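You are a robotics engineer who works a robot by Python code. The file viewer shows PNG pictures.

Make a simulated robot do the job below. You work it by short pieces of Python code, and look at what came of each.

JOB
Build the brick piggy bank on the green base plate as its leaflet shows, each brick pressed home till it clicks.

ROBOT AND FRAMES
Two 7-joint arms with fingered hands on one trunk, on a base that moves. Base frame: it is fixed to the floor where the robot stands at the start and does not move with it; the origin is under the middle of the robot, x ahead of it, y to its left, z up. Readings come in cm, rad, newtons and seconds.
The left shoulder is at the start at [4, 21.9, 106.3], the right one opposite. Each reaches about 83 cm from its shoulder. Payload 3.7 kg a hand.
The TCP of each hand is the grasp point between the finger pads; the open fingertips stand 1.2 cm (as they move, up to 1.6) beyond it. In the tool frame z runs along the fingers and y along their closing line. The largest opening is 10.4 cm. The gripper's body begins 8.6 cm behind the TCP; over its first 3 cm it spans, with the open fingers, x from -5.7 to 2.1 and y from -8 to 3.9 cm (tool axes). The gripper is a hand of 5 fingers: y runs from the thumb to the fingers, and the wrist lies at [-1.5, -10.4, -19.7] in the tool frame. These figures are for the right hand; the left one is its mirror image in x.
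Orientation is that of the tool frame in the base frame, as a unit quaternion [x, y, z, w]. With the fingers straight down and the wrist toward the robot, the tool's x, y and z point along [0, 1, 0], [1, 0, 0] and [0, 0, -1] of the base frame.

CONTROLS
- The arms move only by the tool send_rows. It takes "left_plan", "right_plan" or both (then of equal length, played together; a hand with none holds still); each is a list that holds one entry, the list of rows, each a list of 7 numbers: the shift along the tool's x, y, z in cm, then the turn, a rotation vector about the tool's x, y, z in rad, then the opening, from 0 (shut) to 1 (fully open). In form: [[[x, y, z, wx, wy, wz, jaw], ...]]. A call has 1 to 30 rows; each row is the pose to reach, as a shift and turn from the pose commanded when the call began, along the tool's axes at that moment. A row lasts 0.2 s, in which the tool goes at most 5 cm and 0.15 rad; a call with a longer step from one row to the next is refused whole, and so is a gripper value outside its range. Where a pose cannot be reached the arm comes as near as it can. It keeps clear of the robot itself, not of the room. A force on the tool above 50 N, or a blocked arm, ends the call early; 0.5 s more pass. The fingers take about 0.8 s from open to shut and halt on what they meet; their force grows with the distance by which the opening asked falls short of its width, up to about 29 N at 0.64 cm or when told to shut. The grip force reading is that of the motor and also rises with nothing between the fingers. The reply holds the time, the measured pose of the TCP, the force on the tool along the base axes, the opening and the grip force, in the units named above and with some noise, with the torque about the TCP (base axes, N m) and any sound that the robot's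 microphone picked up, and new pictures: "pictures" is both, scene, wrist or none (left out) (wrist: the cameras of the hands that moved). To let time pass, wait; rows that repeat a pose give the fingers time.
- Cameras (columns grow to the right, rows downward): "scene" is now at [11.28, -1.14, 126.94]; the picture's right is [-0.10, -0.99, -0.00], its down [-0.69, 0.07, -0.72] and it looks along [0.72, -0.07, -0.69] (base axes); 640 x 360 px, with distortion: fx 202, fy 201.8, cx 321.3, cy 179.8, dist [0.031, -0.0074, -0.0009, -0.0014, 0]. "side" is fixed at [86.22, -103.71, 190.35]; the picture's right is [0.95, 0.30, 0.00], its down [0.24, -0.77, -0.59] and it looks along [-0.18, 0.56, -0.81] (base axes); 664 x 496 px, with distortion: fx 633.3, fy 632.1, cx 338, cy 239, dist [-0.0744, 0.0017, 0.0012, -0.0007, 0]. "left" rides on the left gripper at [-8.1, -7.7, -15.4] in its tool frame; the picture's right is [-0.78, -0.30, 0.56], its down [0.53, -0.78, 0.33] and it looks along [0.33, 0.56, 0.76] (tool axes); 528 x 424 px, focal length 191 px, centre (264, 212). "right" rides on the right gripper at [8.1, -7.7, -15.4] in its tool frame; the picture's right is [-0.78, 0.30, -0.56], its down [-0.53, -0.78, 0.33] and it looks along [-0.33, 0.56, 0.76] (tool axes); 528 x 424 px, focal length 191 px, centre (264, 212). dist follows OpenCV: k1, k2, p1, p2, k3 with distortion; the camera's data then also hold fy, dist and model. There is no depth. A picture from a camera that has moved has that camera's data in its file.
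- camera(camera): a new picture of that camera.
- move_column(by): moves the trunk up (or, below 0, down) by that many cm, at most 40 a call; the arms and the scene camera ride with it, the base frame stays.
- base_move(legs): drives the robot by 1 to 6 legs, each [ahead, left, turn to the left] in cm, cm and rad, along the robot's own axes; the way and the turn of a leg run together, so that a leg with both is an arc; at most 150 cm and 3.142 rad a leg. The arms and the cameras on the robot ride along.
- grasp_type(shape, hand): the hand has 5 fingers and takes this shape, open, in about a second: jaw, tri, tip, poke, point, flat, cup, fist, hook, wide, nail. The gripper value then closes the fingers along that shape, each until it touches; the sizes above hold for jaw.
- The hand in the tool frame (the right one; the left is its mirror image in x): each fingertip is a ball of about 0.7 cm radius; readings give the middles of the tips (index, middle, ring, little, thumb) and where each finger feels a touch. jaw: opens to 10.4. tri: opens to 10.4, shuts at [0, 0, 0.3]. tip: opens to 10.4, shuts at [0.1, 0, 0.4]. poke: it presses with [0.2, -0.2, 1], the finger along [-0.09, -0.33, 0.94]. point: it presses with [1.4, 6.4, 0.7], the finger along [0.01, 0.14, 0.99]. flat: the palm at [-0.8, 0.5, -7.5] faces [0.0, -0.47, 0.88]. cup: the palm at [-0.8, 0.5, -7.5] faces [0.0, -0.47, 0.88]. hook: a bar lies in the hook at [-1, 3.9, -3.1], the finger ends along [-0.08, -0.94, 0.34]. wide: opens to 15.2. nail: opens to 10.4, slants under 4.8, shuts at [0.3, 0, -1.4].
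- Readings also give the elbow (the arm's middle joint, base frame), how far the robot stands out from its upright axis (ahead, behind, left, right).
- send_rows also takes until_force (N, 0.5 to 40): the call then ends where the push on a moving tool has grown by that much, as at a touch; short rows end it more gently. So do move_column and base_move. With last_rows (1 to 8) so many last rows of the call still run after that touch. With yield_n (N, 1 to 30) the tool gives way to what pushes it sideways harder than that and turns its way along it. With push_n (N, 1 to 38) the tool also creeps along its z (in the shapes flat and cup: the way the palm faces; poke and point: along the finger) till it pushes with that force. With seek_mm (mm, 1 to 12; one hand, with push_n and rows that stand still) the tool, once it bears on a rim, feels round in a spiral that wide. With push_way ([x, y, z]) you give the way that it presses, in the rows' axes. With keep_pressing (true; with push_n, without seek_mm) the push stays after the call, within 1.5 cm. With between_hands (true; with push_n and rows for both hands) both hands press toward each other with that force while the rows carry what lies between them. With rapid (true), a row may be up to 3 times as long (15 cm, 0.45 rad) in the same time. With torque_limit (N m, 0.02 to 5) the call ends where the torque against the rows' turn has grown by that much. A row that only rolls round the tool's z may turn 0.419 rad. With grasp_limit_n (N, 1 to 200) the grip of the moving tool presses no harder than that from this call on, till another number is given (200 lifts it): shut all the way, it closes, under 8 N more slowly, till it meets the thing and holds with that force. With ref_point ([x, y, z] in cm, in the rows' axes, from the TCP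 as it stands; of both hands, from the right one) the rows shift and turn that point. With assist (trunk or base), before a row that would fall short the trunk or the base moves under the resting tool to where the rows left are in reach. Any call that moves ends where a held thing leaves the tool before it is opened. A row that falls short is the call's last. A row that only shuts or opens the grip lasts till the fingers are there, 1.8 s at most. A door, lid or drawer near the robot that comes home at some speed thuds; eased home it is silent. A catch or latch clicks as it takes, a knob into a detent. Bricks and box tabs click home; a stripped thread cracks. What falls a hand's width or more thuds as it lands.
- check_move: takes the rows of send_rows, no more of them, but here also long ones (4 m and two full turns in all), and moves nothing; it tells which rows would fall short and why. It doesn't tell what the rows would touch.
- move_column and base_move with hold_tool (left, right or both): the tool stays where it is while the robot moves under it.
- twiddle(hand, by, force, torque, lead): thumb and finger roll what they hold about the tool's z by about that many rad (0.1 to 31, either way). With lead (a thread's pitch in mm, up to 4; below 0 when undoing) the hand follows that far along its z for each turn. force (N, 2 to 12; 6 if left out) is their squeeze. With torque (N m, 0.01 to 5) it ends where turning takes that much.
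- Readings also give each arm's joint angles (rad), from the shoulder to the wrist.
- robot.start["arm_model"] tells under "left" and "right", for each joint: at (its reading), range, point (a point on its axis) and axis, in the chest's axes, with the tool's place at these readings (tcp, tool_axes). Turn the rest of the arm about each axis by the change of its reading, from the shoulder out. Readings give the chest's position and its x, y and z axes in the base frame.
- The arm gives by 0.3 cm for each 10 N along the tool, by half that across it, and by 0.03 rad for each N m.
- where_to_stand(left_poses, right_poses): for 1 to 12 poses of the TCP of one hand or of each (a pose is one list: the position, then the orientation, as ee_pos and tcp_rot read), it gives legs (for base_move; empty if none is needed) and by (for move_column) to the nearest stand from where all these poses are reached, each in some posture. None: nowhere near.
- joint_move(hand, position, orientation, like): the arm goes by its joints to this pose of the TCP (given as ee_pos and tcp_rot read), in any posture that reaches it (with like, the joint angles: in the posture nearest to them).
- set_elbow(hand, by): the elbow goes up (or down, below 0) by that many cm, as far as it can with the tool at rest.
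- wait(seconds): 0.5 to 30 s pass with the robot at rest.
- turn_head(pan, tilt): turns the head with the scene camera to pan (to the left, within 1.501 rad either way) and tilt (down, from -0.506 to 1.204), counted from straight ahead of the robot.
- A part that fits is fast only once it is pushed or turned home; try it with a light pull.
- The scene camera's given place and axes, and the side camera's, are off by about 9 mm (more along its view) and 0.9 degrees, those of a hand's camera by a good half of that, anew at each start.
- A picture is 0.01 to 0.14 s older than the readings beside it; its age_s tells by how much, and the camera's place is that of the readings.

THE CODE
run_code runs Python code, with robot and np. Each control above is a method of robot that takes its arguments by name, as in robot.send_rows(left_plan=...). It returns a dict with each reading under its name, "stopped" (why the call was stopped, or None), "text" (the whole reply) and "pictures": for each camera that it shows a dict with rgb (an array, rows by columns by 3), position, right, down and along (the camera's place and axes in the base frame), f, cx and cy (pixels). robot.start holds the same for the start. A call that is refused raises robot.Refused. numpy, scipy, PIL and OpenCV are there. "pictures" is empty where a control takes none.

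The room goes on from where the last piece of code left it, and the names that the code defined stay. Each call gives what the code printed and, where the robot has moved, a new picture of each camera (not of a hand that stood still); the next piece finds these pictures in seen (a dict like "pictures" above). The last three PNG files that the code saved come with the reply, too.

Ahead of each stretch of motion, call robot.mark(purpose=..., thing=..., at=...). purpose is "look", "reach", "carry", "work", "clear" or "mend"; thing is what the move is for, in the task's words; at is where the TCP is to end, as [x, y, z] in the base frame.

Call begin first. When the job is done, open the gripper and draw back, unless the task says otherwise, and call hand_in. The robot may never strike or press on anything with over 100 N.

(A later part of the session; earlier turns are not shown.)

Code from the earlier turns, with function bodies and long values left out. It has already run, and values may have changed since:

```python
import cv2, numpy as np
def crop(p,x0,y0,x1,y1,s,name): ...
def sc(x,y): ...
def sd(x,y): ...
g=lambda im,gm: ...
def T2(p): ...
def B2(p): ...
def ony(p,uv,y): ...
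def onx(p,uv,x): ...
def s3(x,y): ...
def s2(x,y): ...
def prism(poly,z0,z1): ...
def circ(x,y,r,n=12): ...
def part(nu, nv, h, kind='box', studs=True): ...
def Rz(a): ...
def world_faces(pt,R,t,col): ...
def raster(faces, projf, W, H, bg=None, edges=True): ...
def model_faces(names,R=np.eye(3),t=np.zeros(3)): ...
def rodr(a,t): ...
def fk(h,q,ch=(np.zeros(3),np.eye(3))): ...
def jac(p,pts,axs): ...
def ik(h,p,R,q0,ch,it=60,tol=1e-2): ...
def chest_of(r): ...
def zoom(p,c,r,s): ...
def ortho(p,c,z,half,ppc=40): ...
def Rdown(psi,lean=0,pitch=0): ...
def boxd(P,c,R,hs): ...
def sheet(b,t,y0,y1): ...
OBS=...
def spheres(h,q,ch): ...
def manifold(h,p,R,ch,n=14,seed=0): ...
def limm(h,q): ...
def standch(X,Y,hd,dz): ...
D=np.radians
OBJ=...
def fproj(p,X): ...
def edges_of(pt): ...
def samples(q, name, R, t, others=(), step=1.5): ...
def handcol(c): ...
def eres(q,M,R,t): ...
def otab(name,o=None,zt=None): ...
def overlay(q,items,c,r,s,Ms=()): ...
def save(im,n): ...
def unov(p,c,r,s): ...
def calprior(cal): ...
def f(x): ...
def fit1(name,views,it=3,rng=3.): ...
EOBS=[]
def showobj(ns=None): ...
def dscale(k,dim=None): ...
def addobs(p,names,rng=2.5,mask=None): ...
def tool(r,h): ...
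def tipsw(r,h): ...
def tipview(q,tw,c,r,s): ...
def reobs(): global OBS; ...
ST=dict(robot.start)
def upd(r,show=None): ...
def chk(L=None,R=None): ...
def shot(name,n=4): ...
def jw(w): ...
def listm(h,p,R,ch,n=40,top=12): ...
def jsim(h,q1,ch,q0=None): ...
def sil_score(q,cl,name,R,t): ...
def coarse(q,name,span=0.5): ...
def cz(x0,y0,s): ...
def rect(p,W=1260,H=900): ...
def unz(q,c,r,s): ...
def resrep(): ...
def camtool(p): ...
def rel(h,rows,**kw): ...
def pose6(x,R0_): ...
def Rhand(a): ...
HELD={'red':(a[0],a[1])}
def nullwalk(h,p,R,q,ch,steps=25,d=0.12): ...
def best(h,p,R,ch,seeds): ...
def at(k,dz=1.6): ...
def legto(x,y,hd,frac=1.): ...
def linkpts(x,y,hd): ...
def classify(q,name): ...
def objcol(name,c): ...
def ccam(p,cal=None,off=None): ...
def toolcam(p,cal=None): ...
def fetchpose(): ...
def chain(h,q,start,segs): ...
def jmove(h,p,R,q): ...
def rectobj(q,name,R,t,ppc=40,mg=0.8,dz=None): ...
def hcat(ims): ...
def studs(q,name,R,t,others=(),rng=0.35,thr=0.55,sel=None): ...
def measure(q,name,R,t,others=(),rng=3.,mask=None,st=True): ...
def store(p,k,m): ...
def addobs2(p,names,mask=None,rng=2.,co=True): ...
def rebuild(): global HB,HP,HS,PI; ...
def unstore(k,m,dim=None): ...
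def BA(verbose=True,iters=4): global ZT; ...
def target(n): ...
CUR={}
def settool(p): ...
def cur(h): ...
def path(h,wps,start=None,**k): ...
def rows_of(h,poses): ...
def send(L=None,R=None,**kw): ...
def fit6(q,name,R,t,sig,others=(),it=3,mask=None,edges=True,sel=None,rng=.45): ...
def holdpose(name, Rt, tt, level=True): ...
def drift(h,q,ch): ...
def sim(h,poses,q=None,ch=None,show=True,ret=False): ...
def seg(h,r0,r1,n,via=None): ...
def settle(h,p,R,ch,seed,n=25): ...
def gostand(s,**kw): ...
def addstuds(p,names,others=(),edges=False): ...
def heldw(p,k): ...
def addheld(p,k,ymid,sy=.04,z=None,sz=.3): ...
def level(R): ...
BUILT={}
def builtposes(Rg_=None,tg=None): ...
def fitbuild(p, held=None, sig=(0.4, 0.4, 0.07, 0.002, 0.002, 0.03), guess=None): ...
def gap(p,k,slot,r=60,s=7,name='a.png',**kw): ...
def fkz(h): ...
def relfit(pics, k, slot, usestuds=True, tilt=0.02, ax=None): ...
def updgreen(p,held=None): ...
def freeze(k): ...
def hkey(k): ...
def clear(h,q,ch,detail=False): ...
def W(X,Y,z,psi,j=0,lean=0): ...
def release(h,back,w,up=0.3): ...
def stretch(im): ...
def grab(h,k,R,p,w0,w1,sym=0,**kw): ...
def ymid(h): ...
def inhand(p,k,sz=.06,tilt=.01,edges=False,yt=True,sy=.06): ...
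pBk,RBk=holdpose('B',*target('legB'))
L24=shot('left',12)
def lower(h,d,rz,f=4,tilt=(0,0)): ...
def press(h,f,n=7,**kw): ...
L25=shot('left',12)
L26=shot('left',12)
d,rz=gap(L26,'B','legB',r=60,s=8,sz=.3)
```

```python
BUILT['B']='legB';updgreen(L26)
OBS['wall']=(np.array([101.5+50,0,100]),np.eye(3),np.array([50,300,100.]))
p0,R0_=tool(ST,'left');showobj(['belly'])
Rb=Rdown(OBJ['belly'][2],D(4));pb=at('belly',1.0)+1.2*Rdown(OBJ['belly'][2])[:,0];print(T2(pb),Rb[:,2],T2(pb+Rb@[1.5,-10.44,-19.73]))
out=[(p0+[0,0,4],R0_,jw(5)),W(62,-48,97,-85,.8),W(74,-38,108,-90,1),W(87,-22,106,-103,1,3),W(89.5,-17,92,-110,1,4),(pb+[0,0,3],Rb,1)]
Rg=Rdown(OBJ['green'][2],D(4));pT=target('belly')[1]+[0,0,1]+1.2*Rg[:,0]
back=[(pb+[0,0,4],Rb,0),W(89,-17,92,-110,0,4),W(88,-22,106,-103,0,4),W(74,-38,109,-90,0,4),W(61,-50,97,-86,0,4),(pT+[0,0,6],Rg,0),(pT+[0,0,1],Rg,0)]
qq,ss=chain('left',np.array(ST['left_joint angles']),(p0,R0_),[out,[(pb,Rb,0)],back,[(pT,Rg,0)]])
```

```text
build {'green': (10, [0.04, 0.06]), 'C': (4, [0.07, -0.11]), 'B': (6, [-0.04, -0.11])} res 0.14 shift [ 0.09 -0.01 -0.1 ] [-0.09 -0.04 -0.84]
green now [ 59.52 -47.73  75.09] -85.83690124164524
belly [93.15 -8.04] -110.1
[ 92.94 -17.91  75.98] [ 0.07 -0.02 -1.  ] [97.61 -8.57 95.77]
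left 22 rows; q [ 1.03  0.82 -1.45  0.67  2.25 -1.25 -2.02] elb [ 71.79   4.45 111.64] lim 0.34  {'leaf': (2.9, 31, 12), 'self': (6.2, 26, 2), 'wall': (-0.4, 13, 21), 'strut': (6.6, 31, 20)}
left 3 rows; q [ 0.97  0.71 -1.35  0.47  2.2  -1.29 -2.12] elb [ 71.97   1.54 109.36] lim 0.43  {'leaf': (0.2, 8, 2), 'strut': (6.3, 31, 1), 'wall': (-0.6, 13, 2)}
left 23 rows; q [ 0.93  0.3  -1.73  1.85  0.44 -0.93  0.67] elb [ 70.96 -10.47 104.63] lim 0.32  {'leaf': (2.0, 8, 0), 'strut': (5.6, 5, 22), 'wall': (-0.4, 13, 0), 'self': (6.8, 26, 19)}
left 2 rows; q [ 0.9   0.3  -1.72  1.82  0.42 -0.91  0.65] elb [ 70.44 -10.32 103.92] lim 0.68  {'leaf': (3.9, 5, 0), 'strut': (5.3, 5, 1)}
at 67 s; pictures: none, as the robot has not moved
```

```python
def chain(h,q,start,segs,ch=None):
    for wps in segs:
        P_=path(h,wps,start=start,v=4.3,w=.135);q=sim(h,P_,q=q,ch=ch);start=P_[-1][:2]
    return q,start
pb=at('belly',1.0)-1.2*Rdown(OBJ['belly'][2])[:,0];pT=target('belly')[1]+[0,0,1]-1.2*Rg[:,0]
out=[(p0+[0,0,4],R0_,jw(5)),W(62,-48,97,-85,.8),W(74,-38,108,-90,1),W(87,-22,106,-103,1,3),W(89.5,-17,92,-110,1,4),(pb+[0,0,3],Rb,1)]
back=[(pb+[0,0,4],Rb,0),W(89.5,-17,92,-110,0,4),W(88.5,-22,106,-103,0,4),W(74,-38,109.5,-90,0,4),W(61,-50,97,-86,0,4),(pT+[0,0,6],Rg,0),(pT+[0,0,1],Rg,0)]
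for s_ in [None,(33,-28,-30,17),(33,-27,-35,17)]:
    ch=s_ and standch(*s_);q=np.array(ST['left_joint angles'])
    if s_: q=ik('left',p0,R0_,q,ch)[0]
    print(s_);qq,ss=chain('left',q,(p0,R0_),[out,[(pb,Rb,0)],[(pb+[0,0,.01],Rb,0)],back,[(pT,Rg,0)]],ch);print(settle('left',pT,Rg,ch or chest_of(ST),qq))
```

```text
None
left 23 rows; q [ 1.    0.93 -1.45  0.86  2.25 -1.18 -1.97] elb [ 70.29   7.61 112.33] lim 0.34  {'leaf': (2.9, 31, 13), 'self': (6.2, 26, 2), 'wall': (1.8, 14, 22), 'strut': (4.6, 31, 22)}
left 3 rows; q [ 0.92  0.85 -1.37  0.72  2.21 -1.2  -2.04] elb [ 70.34   5.72 110.04] lim 0.63  {'leaf': (2.3, 9, 2), 'strut': (4.1, 31, 1), 'wall': (1.7, 13, 2)}
left 2 rows; q [ 0.9   0.84 -1.32  0.72  2.17 -1.21 -2.03] elb [ 70.18   5.73 109.75] lim 0.67  {'leaf': (2.2, 9, 0), 'strut': (4.1, 31, 0), 'wall': (1.7, 13, 0)}
left 24 rows; q [ 0.9   0.27 -1.74  1.87  0.38 -0.98  0.71] elb [ 70.19 -11.22 103.69] lim 0.33  {'leaf': (3.2, 9, 0), 'strut': (4.3, 31, 0), 'wall': (1.7, 14, 1), 'self': (5.0, 26, 20)}
left 2 rows; q [ 0.87  0.27 -1.74  1.85  0.36 -0.96  0.7 ] elb [ 69.64 -11.01 103.  ] lim 0.65  {'leaf': (4.1, 5, 0), 'strut': (5.1, 5, 1)}
(array([ 0.74,  0.28, -1.6 ,  1.85,  0.36, -1.01,  0.55]), [(4.3, 8), (4.8, 8)])
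(33, -28, -30, 17)
left 23 rows; q [ 0.96  1.05 -1.47  1.1   2.24 -1.03 -1.85] elb [ 72.34  12.21 113.35] lim 0.33  {'leaf': (1.5, 5, 0), 'strut': (4.6, 31, 22), 'self': (5.9, 26, 2), 'wall': (1.6, 14, 22)}
left 3 rows; q [ 0.87  0.98 -1.39  1.    2.22 -1.04 -1.91] elb [ 72.29  10.89 111.14] lim 0.63  {'leaf': (5.0, 9, 2), 'strut': (4.1, 31, 1), 'wall': (1.6, 14, 0)}
left 2 rows; q [ 0.85  0.98 -1.34  1.    2.19 -1.05 -1.9 ] elb [ 72.09  10.94 110.82] lim 0.66  {'leaf': (5.0, 9, 0), 'strut': (4.1, 31, 0), 'wall': (1.7, 14, 0)}
left 24 rows; q [ 0.91  0.19 -1.76  1.82  0.36 -1.02  0.81] elb [ 72.44 -12.42 103.7 ] lim 0.32  {'leaf': (2.2, 5, 21), 'strut': (4.1, 5, 23), 'wall': (1.5, 14, 1), 'self': (5.0, 26, 20)}
left 2 rows; q [ 0.88  0.19 -1.76  1.79  0.34 -1.    0.79] elb [ 71.89 -12.15 102.95] lim 0.59  {'leaf': (2.3, 5, 0), 'strut': (3.8, 5, 1)}
(array([ 0.74,  0.21, -1.61,  1.79,  0.32, -1.05,  0.63]), [(2.4, 8), (2.8, 7.9)])
(33, -27, -35, 17)
left 23 rows; q [ 0.95  1.17 -1.54  1.19  2.34 -0.95 -1.87] elb [ 73.78  12.88 115.02] lim 0.29  {'leaf': (0.6, 5, 0), 'strut': (4.6, 31, 22), 'self': (6.7, 26, 2), 'wall': (1.6, 14, 22)}
left 3 rows; q [ 0.85  1.1  -1.45  1.09  2.32 -0.96 -1.93] elb [ 73.76  11.74 112.72] lim 0.53  {'leaf': (5.8, 9, 2), 'strut': (4.1, 31, 1), 'wall': (1.7, 14, 0)}
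left 2 rows; q [ 0.81  1.1  -1.39  1.09  2.29 -0.97 -1.91] elb [ 73.54  11.82 112.36] lim 0.56  {'leaf': (5.8, 9, 0), 'strut': (4.1, 31, 0), 'wall': (1.7, 14, 0)}
left 24 rows; q [ 0.89  0.24 -1.73  1.84  0.33 -1.05  0.84] elb [ 73.54 -13.05 103.4 ] lim 0.27  {'leaf': (1.1, 5, 21), 'strut': (3.4, 5, 23), 'wall': (1.5, 14, 1), 'self': (6.2, 26, 20)}
left 2 rows; q [ 0.86  0.24 -1.72  1.81  0.31 -1.03  0.83] elb [ 73.04 -12.79 102.73] lim 0.64  {'leaf': (1.2, 5, 0), 'strut': (3.0, 5, 1)}
(array([ 0.74,  0.25, -1.59,  1.81,  0.29, -1.07,  0.69]), [(1.3, 8), (1.7, 8)])
at 67 s; pictures: none, as the robot has not moved
```

```python
robot.mark(purpose='clear',thing='pink 2x4 leg brick',at=[float(x) for x in p0+[0,0,4]])
z0=fkz('left');release('left',1.35,4.4,up=.5);print(fkz('left')-z0)
L27=shot('left',8);updgreen(L27);CUR.clear();p0,R0_=tool(ST,'left')
out=[(p0+[0,0,4],R0_,jw(4.6)),W(62,-48,97,-85,.8),W(74,-38,108.5,-90,1),W(87,-22,106.5,-103,1,3),W(89.5,-17,92,-110,1,4),(pb+[-.3,0,5],Rb,1)]
PLf=path('left',out,v=4.2,w=.13);sim('left',PLf);chk(PLf)
robot.mark(purpose='reach',thing='pink 4x6 plate',at=[float(x) for x in pb])
send(L=PLf);print(clear('left',np.array(ST['left_joint angles']),chest_of(ST),True))
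L28=shot('left',10);S28=shot('side',6);print(addobs2(L28,['belly','black2','b14']));V=BA(False,3);t,R=settool(L28);print('belly in tool',R.T@(otab('belly')[1]-t),ST['left_fingertips']);showobj(['belly'])
al=[(k,)+otab(k) for k in ['A','belly','b14','black2']]
save(overlay(ccam(L28),al,(93,-12,75),100,5,[m for p,k,m in EOBS if p is L28]),'b.png')
crop(S28,400,60,600,300,4,'a.png')
```

```text
left p [ 59.48 -44.22  77.92] psi -86.2 z [-0. -0. -1.] w 4.5 g 0.2 F [0.1, 0.3, -0.3] T [0.02, 0.0, 0.0] 
   q [1.065, 0.367, -1.958, 1.911, 0.377, -0.768, 0.908] elb [73.31, -9.67, 107.97]
stopped: None | clock: 68.1 | right_touch: [[0.82, 2.05, 0.38], [-0.9, 2.06, 0.4], -, -, [-0.05, -2.6, 0.27]] | left joints allow a turn about the tool's z of: [0.698, -1.745]
[0.01 0.41 0.66]
build {'green': (11, [0.03, 0.08]), 'C': (3, [-0.11, -0.04]), 'B': (7, [-0.05, -0.09])} res 0.16 shift [-0.08 -0.38 -0.06] [-0.09 -0.05  0.43]
green now [ 59.41 -47.36  75.04] -86.27066965608496
left 23 rows; q [ 1.03  0.99 -1.47  0.97  2.24 -1.17 -1.92] elb [ 69.98   8.96 113.7 ] lim 0.32  {'leaf': (3.3, 31, 13), 'self': (5.7, 26, 2), 'wall': (2.0, 14, 22), 'strut': (4.9, 31, 22)}
every row is in reach
left fingertips at the last pose, as now bent (base frame): [[90.0, -10.3, 80.4], [91.6, -11.0, 80.6], [93.9, -7.9, 87.2], [95.0, -8.2, 87.9], [92.9, -4.9, 80.6]]
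left p [91.72 -7.54 80.76] psi -110.4 z [ 0.07 -0.02 -1.  ] w 9.66 g 0.2 F [0.3, -0.7, 0.1] T [-0.02, -0.03, 0.02] 
   q [1.155, 0.986, -1.712, 0.962, 2.402, -1.115, -1.977] elb [70.89, 8.63, 114.98]
stopped: None | clock: 73.3 | right_touch: [[0.75, 2.14, 0.38], [-0.91, 2.07, 0.36], -, -, [0.05, -2.63, 0.29]] | left joints allow a turn about the tool's z of: [1.396, -1.047]
{'leaf': (5.7, 9), 'strut': (4.8, 31), 'wall': (2.1, 14)}
[('belly', 154, 21, [-0.03, -0.2, -0.0]), ('black2', 19, 0, [-0.04, -0.09, -0.0])]
ZT 75.01 +- [0.08] cost 1429 5896 {'pi': 1.599, 'hb': 1.826, 'hp': 0.589, 'hg': 0.511, 'hs': 0.449} [0.01 0.18 0.25 0.25 0.1 ]
belly in tool [1.02 0.19 5.97] [[-0.92, 5.79, 0.29], [0.83, 5.9, 0.44], [2.43, -0.68, -5.62], [3.6, -0.83, -6.12], [-0.01, -6.02, 0.12]]
belly [93.12 -8.12] -110.2
at 77 s; pictures: scene, left, side, b.png, a.png
```

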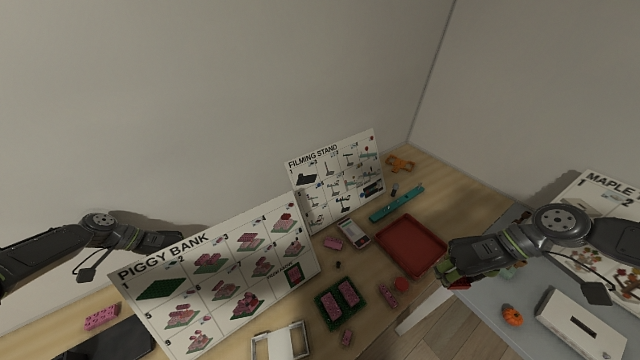

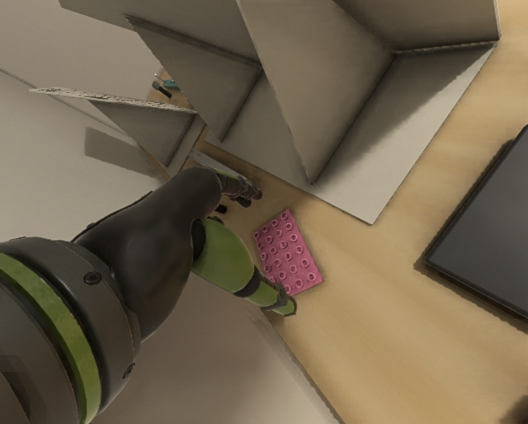

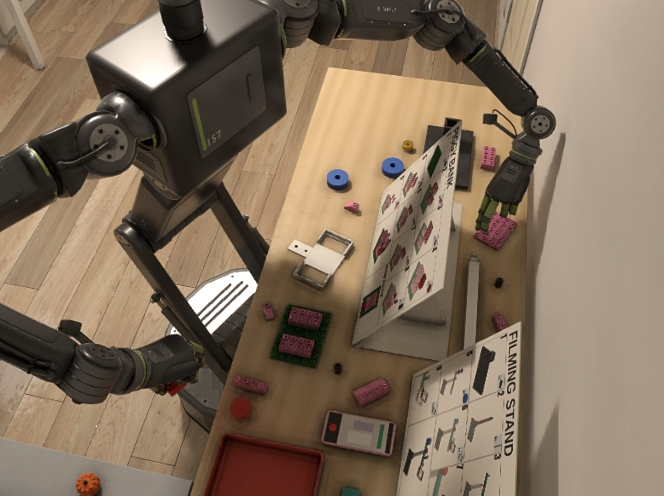

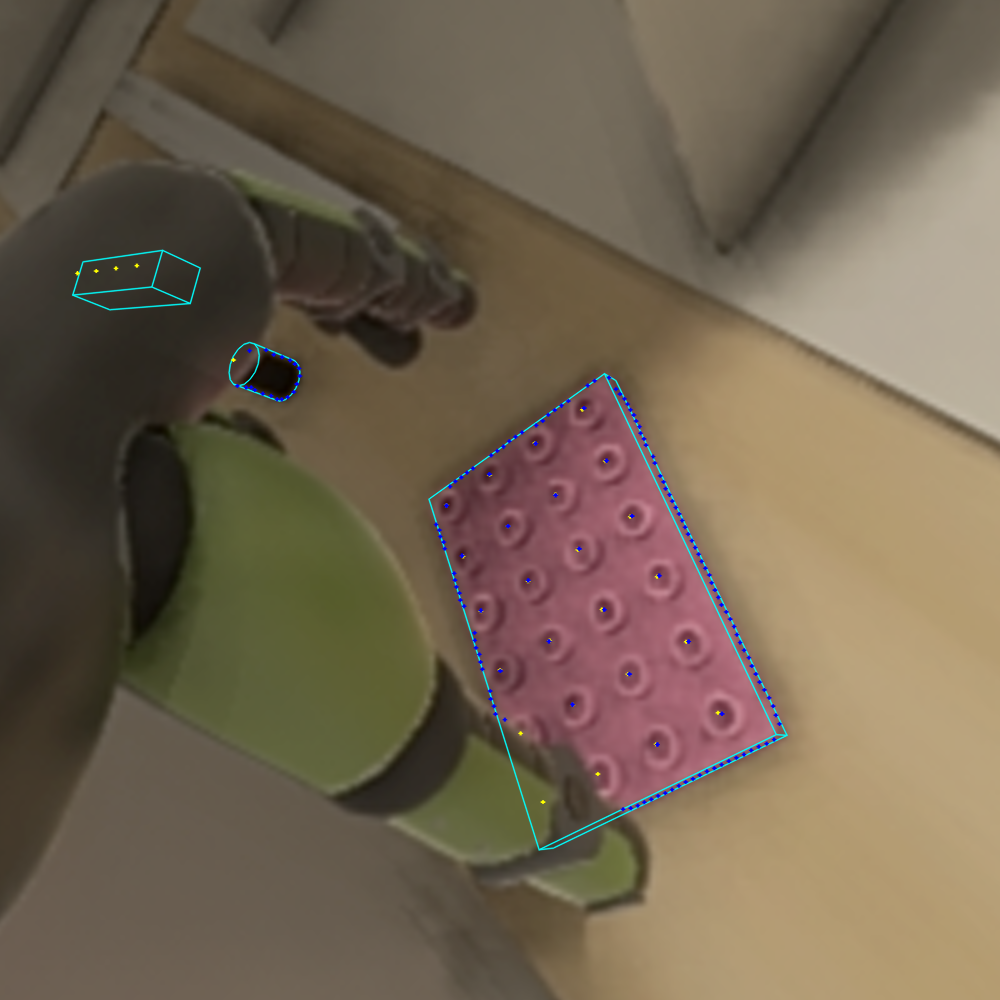

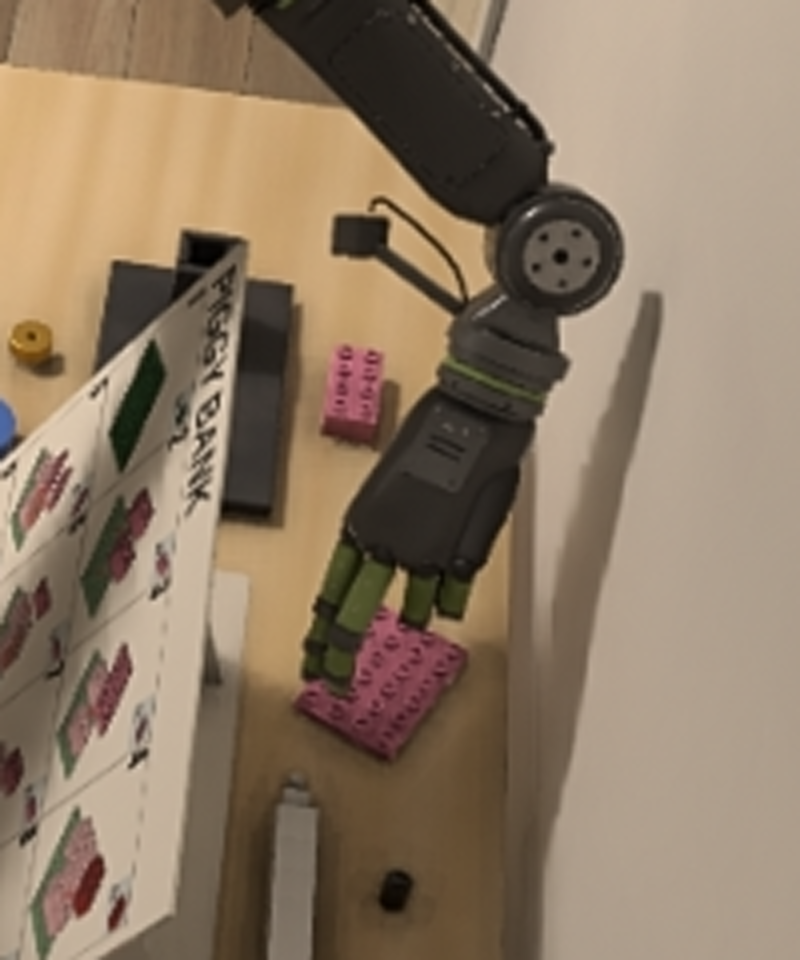

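```python
Rb=Rdown(OBJ['belly'][2],D(4));Rl=Rdown(OBJ['belly'][2]);pb=at('belly',1.0)-1.2*Rl[:,0]+0.06*Rl[:,1]
P_=[(pb+[0,0,z],Rb,1) for z in (4,3,2,1.2,.7,.4,.2,0,-.2,-.4)];sim('left',P_)
z0=fkz('left');send(L=P_,until_force=3);print(fkz('left')-z0,ST['left_fingertips'])
L29=shot('left',10);t,R=camtool(L29);Rk,tk=otab('belly')
a=fit6(toolcam(L29),'belly',R.T@Rk,R.T@(tk-t),[.3,.3,.3,.003,.003,.03],edges=False)
save(hcat([overlay(toolcam(L29),[('belly',a[0],a[1])],(0,0,1),80,5,[a[2]]),tipview(toolcam(L29),L29['tips'][[0,1,4]],(0,0,1),80,5)]),'a.png')
print('tips in plate frame',(L29['tips'][[0,1,4]]-a[1])@a[0])
```

```text
left 10 rows; q [ 0.91  0.84 -1.34  0.73  2.19 -1.2  -2.04] elb [ 70.35   5.71 109.72] lim 0.49  {'leaf': (2.1, 9, 9), 'strut': (4.0, 31, 4), 'wall': (1.8, 13, 3)}
left p [91.82 -8.02 76.22] psi -110.4 z [ 0.06 -0.03 -1.  ] w 9.73 g 0.0 F [0.1, 0.2, 2.4] T [-0.12, 0.07, -0.05] 
   q [1.037, 0.867, -1.653, 0.766, 2.431, -1.126, -2.086] elb [71.56, 5.75, 111.79]
stopped: stopped in row 10 (left hand): the force on the tool changed by as much as was asked; the commanded pose now lies on the row's line, as far along as the tool got | clock: 82.4 | left_touch: [-, [0.42, 6.25, 1.21], -, -, -] | right_touch: [[0.74, 2.12, 0.41], [-0.94, 2.18, 0.44], -, -, [0.03, -2.63, 0.32]] | left joints allow a turn about the tool's z of: [0.524, -1.571] | stopped in row 10 (left hand): the force on the tool changed by as much as was asked; the commanded pose now lies on the row's line, as far along as the tool got
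  (pose reset to reading)
[ 0.16 -0.46 -4.68] [[-0.92, 5.79, 0.29], [0.92, 5.85, 0.45], [2.43, -0.68, -5.62], [3.6, -0.83, -6.12], [0.01, -6.03, 0.19]]
belly t [ 1.03 -0.32  1.2 ] turn [ 0.03  0.03 -0.18] pts 30 studs 15 res 0.13
tips in plate frame [[ 6.1  -2.05  0.78]
 [ 6.17 -0.21  0.76]
 [-5.72 -1.05  0.91]]
at 85 s; pictures: scene, left, side, a.png
```

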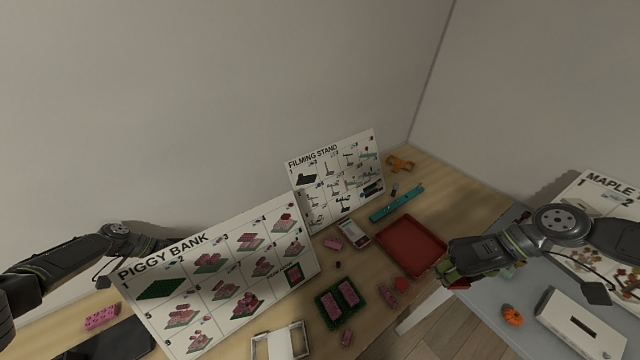

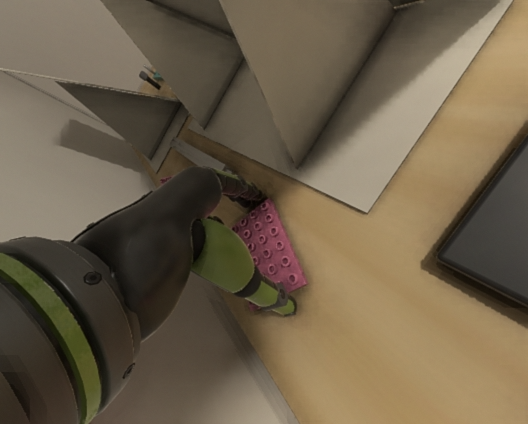

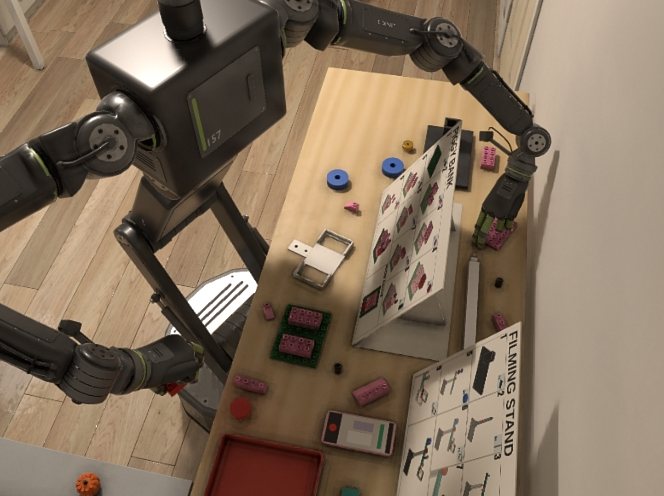

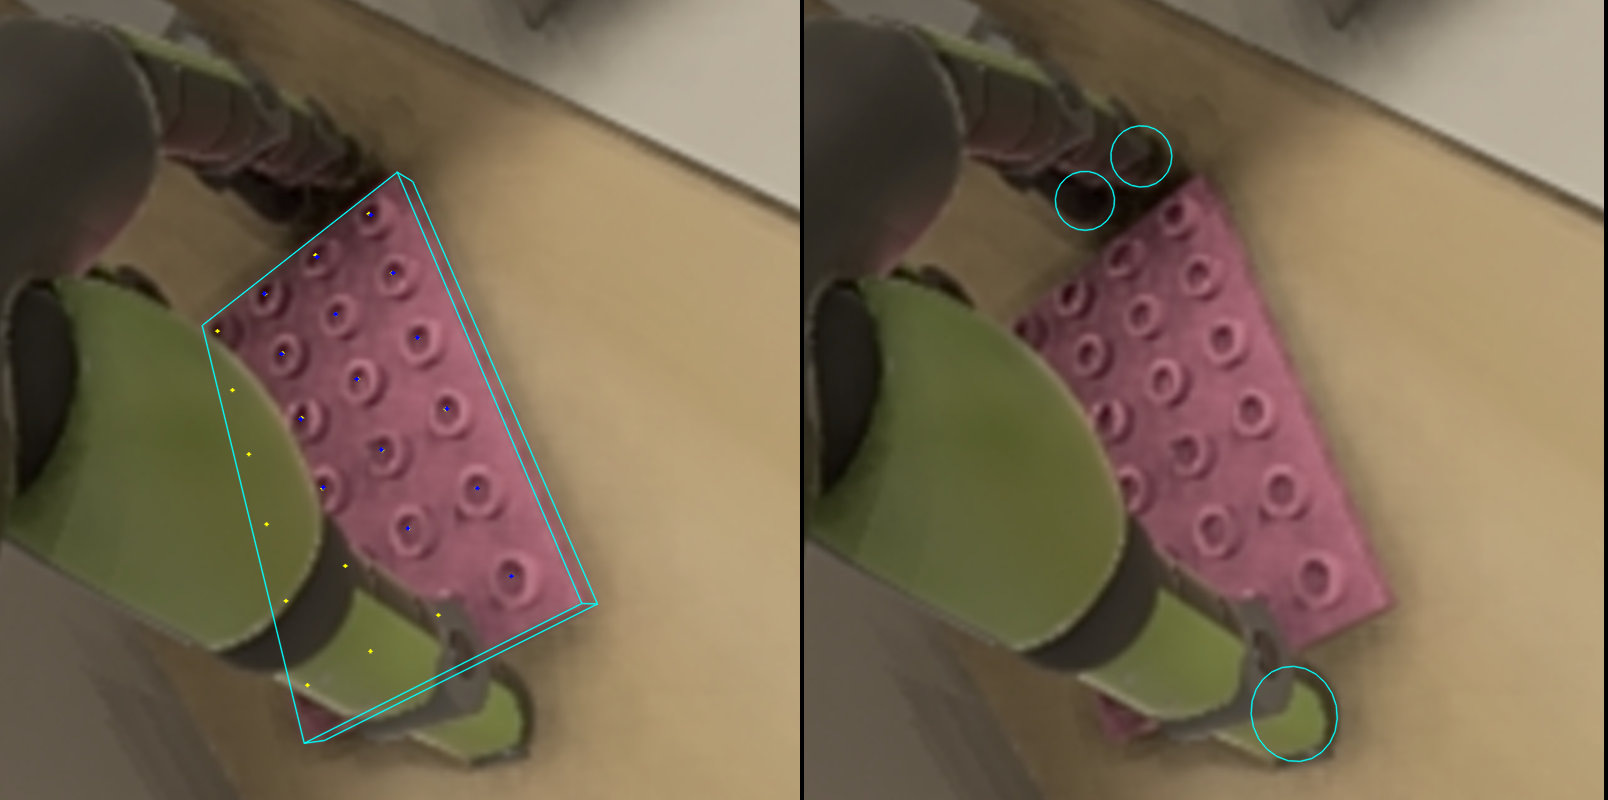

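```python
r=rel('left',[[0,-.15,0,-.018,0,0,1],[0,-.2,0.05,-.018,0,0,1],[0,-.2,0.05,-.018,0,0,1]],push_n=4)
r=rel('left',[[0,0,0,0,0,0,jw(9.3)],[0,0,0,0,0,0,jw(8.6)],[0,0,0,0,0,0,0]],push_n=4);print(ST['left_fingertips'])
L30=shot('left',10);HELD['belly']=a[:2]
a=fit6(toolcam(L30),'belly',*HELD['belly'],[.3,.3,.3,.05,.05,.03],edges=False);HELD['belly']=a[:2]
save(hcat([overlay(toolcam(L30),[('belly',a[0],a[1])],(0,0,1),80,5,[a[2]]),tipview(toolcam(L30),L30['tips'][[0,1,4]],(0,0,1),80,5)]),'a.png')
print('tips in plate frame',(L30['tips'][[0,1,4]]-a[1])@a[0],'plate up in world',camtool(L30)[1]@a[0][:,2])
```

```text
left p [92.15 -7.99 76.04] psi -110.4 z [ 0.06 -0.04 -1.  ] w 10.18 g 0.1 F [-0.3, -0.6, 3.3] T [-0.01, -0.05, 0.01] 
   q [1.025, 0.852, -1.637, 0.719, 2.447, -1.157, -2.114] elb [71.37, 5.22, 111.65]
stopped: None | clock: 87.8 | left_touch: [-, [0.4, 6.26, 1.04], -, -, [-0.1, -5.99, 0.97]] | right_touch: [[0.77, 2.15, 0.43], [-0.9, 2.05, 0.35], -, -, [0.02, -2.57, 0.36]] | left joints allow a turn about the tool's z of: [0.349, -1.571]
left p [92.09 -7.72 76.89] psi -110.1 z [ 0.07 -0.03 -1.  ] w 8.11 g 15.7 F [-0.2, 3.1, 19.8] T [0.29, -0.1, 0.06] 
   q [1.044, 0.871, -1.642, 0.752, 2.431, -1.143, -2.086] elb [70.96, 5.92, 112.08]
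stopped: None | clock: 89.3 | left_mean force: [-0.71, 2.37, 14.12] | left_touch: [[-0.87, 4.36, 0.8], [0.78, 4.49, 1.13], -, -, [0.0, -4.22, 0.9]] | right_mean force: [0.01, 0.03, -0.33] | right_touch: [[0.8, 2.11, 0.4], [-0.86, 2.08, 0.41], -, -, [0.01, -2.59, 0.35]] | left joints allow a turn about the tool's z of: [0.524, -1.571]
[[-0.8, 4.41, 0.54], [0.8, 4.45, 0.43], [2.5, -0.57, -6.36], [3.54, -0.69, -6.97], [0.1, -4.12, 0.41]]
belly t [1.07 0.18 1.65] turn [2.18 1.04 5.25] pts 26 studs 13 res 0.13
tips in plate frame [[ 4.32 -1.57  1.21]
 [ 4.22  0.02  1.4 ]
 [-4.26 -1.39  0.98]] plate up in world [-0.04 -0.03  1.  ]
at 89 s; pictures: scene, left, side, a.png
```

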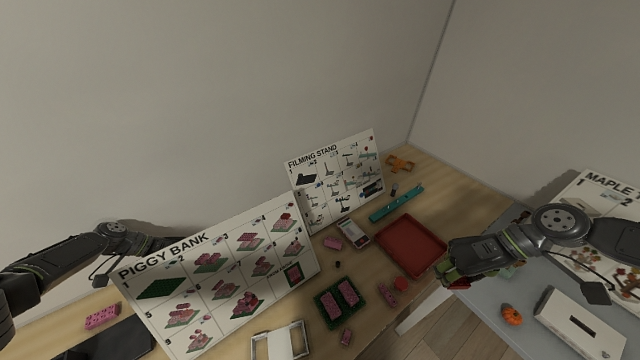

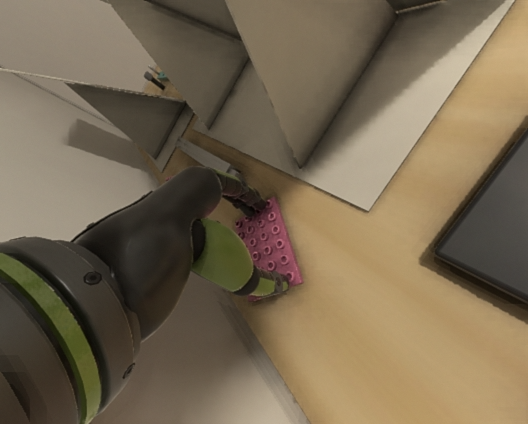

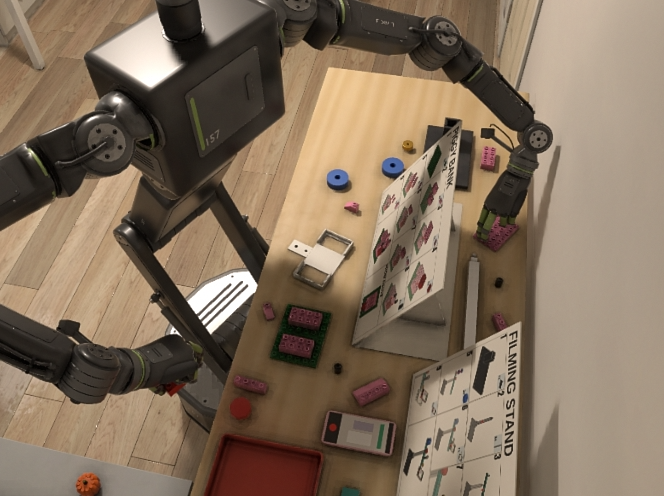

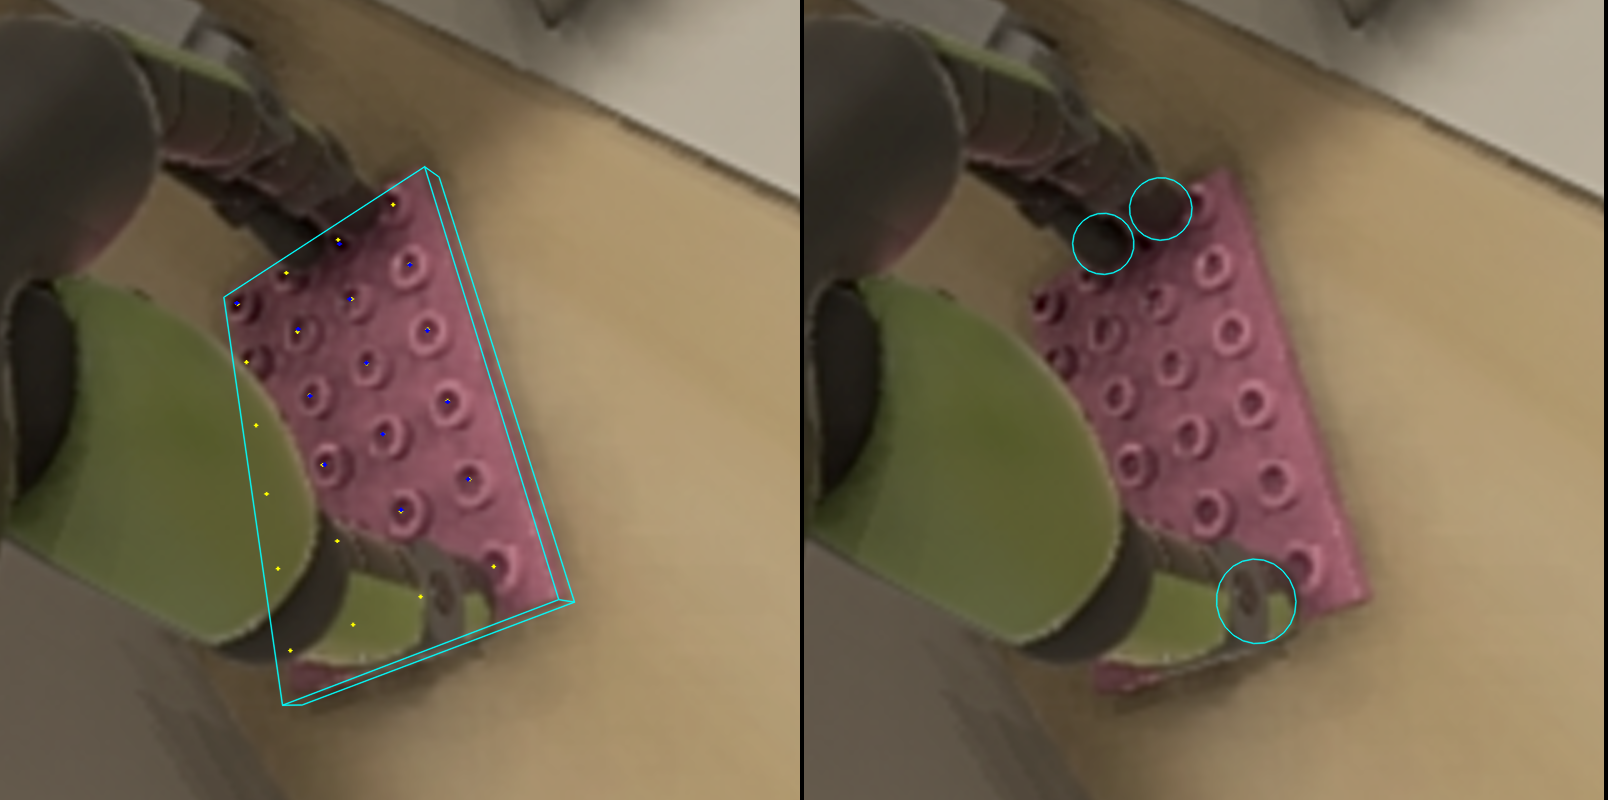

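```python
freeze('belly')
t,R=camtool(L30);c=R@HELD['belly'][1]+t;x=(R@HELD['belly'][0])[:,0];yaw=np.arctan2(x[1],x[0]);print(c,np.degrees(yaw))
robot.mark(purpose='mend',thing='pink 4x6 plate',at=[float(v) for v in t])
CUR['left']=(t,R);dy=D(-95)-yaw
P_=[(c+Rz(dy*s)@(t-c),Rz(dy*s)@R,0) for s in (0,0,.12,.35,.62,.87,1)];sim('left',P_)
send(L=P_,push_n=7,grasp_limit_n=8)
L31=shot('left',10)
a=fit6(toolcam(L31),'belly',*HELD['belly'],[.3,.3,.3,.03,.03,.1],edges=False);HELD['belly']=a[:2]
t,R=camtool(L31);c=R@a[1]+t;x=(R@a[0])[:,0];print(c,np.degrees(np.arctan2(x[1],x[0])),ST['left_fingertips'])
save(hcat([overlay(toolcam(L31),[('belly',a[0],a[1])],(0,0,1),80,5,[a[2]]),tipview(toolcam(L31),L31['tips'][[0,1,4]],(0,0,1),80,5)]),'a.png')
```

```text
[93.26 -8.42 75.29] -114.57796650681587
left 7 rows; q [ 0.87  1.01 -1.38  1.03  2.25 -0.87 -1.69] elb [ 68.1   10.01 111.59] lim 0.47  {'leaf': (2.8, 9, 0), 'strut': (3.9, 31, 5), 'wall': (1.6, 13, 0)}
left p [91.92 -8.28 76.68] psi -90.8 z [ 0.07 -0.01 -1.  ] w 7.5 g 8.0 F [0.7, 0.6, 6.9] T [-0.05, 0.03, -0.12] 
   q [1.002, 1.011, -1.621, 1.026, 2.435, -0.829, -1.775] elb [69.23, 9.66, 113.12]
stopped: None | clock: 91.2 | left_touch: [[-0.85, 4.25, 0.88], [1.09, 4.58, 0.94], -, -, [0.16, -4.04, 0.84]] | right_touch: [[0.79, 2.04, 0.38], [-0.9, 2.09, 0.43], -, -, [-0.03, -2.63, 0.32]] | left joints allow a turn about the tool's z of: [1.047, -0.698]
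  (pose reset to reading)
belly t [1.29 0.28 1.78] turn [-1.03 -0.14  2.52] pts 28 studs 14 res 0.1
[93.3  -8.54 75.18] -98.09794571048899 [[-0.8, 4.41, 0.54], [0.77, 4.59, 0.33], [2.51, -0.5, -6.38], [3.77, -0.53, -6.94], [0.25, -4.23, 0.28]]
at 91 s; pictures: scene, left, side, a.png
```

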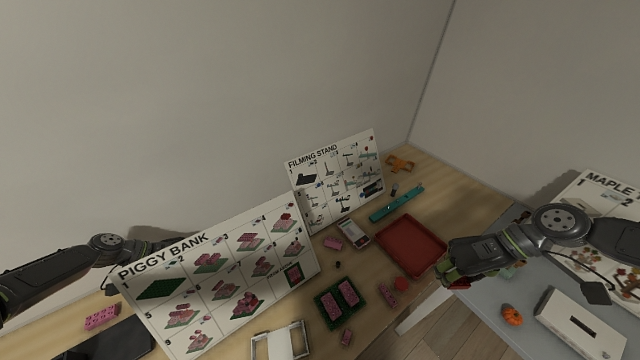

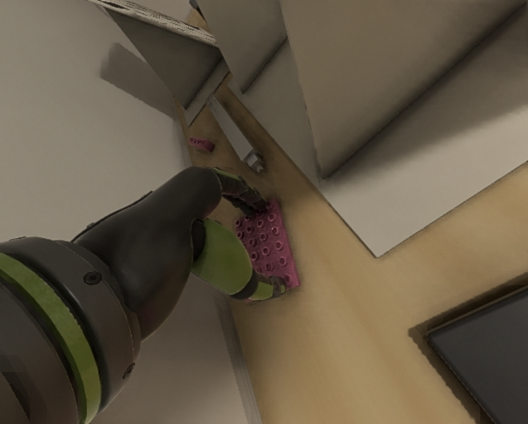

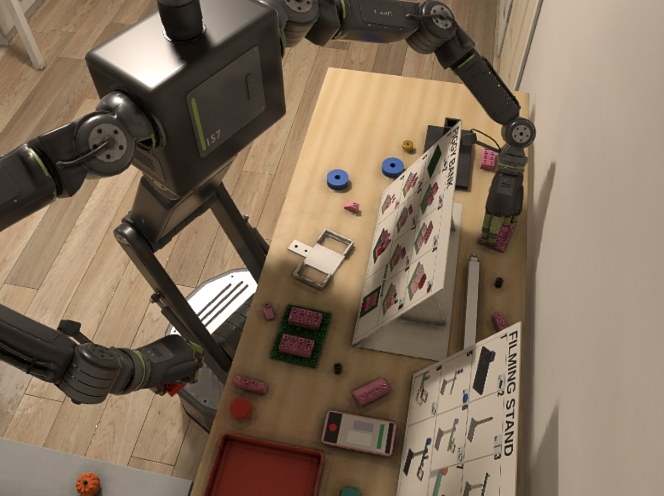

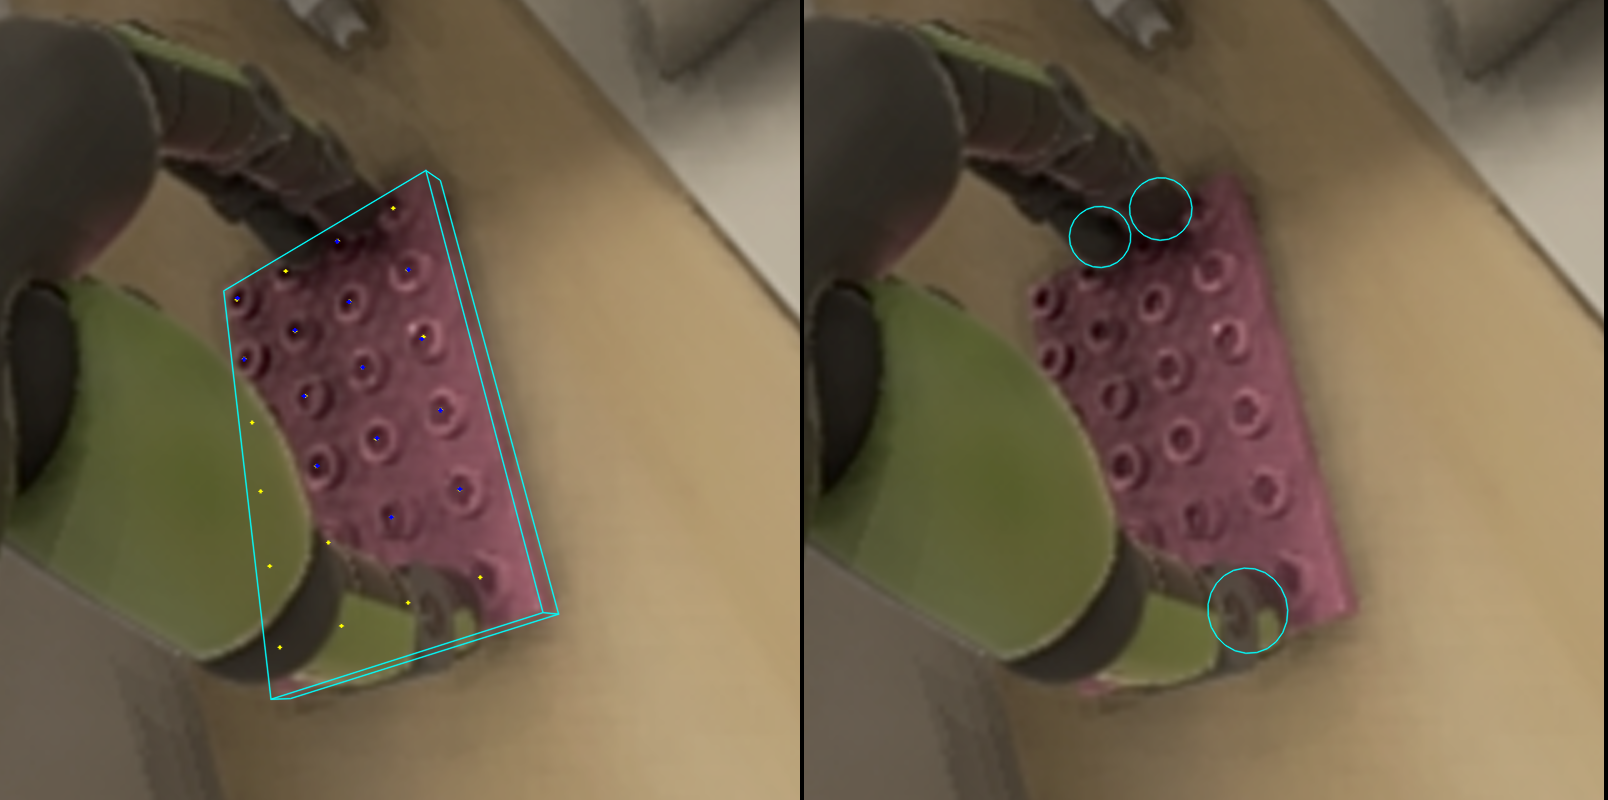

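```python
OBJ['belly']=[c[0],c[1],np.arctan2(x[1],x[0])];CUR['left']=(t,R)
def Rbelly(): return Rdown(OBJ['belly'][2],D(4),-.018)
Rl=Rdown(OBJ['belly'][2]);pb=at('belly',1.05)+0.15*Rl[:,1]
P_=[(t+[0,0,.25],R,jw(8.7)),(t+[0,0,.9],R,jw(9.2))]+path('left',[(pb+[0,0,1.4],Rbelly(),1)],start=(t+[0,0,.9],R),n=3,j0=jw(9.6));P_+=[P_[-1]]
sim('left',P_);send(L=P_)
L32=shot('left',10);t,R=camtool(L32);Rk,tk=otab('belly')
a=fit6(toolcam(L32),'belly',R.T@Rk,R.T@(tk-t),[.4,.4,.2,.003,.003,.05],edges=False)
save(hcat([overlay(toolcam(L32),[('belly',a[0],a[1])],(0,0,1),80,5,[a[2]]),tipview(toolcam(L32),L32['tips'][[0,1,4]],(0,0,1),80,5)]),'a.png')
print('tips in plate frame',(L32['tips'][[0,1,4]]-a[1])@a[0])
```

```text
left 6 rows; q [ 0.93  0.92 -1.39  0.87  2.27 -1.04 -1.83] elb [ 69.85   7.58 111.23] lim 0.47  {'leaf': (3.2, 9, 4), 'strut': (3.7, 31, 0), 'wall': (2.6, 13, 4)}
left p [93.27 -8.74 77.09] psi -97.8 z [ 0.06 -0.03 -1.  ] w 9.89 g 0.1 F [0.6, 0.0, 0.2] T [0.03, -0.01, 0.0] 
   q [1.019, 0.929, -1.592, 0.873, 2.421, -0.988, -1.88] elb [70.18, 7.19, 112.51]
stopped: None | clock: 92.8 | right_touch: [[0.88, 2.14, 0.42], [-0.86, 2.12, 0.42], -, -, [-0.05, -2.57, 0.32]] | left joints allow a turn about the tool's z of: [0.524, -0.873]
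belly t [-0.12 -0.23  2.11] turn [ 0.02  0.02 -1.17] pts 40 studs 20 res 0.11
tips in plate frame [[ 5.94 -0.97  1.88]
 [ 6.04  0.73  1.86]
 [-5.85  0.08  1.85]]
at 93 s; pictures: scene, left, side, a.png
```

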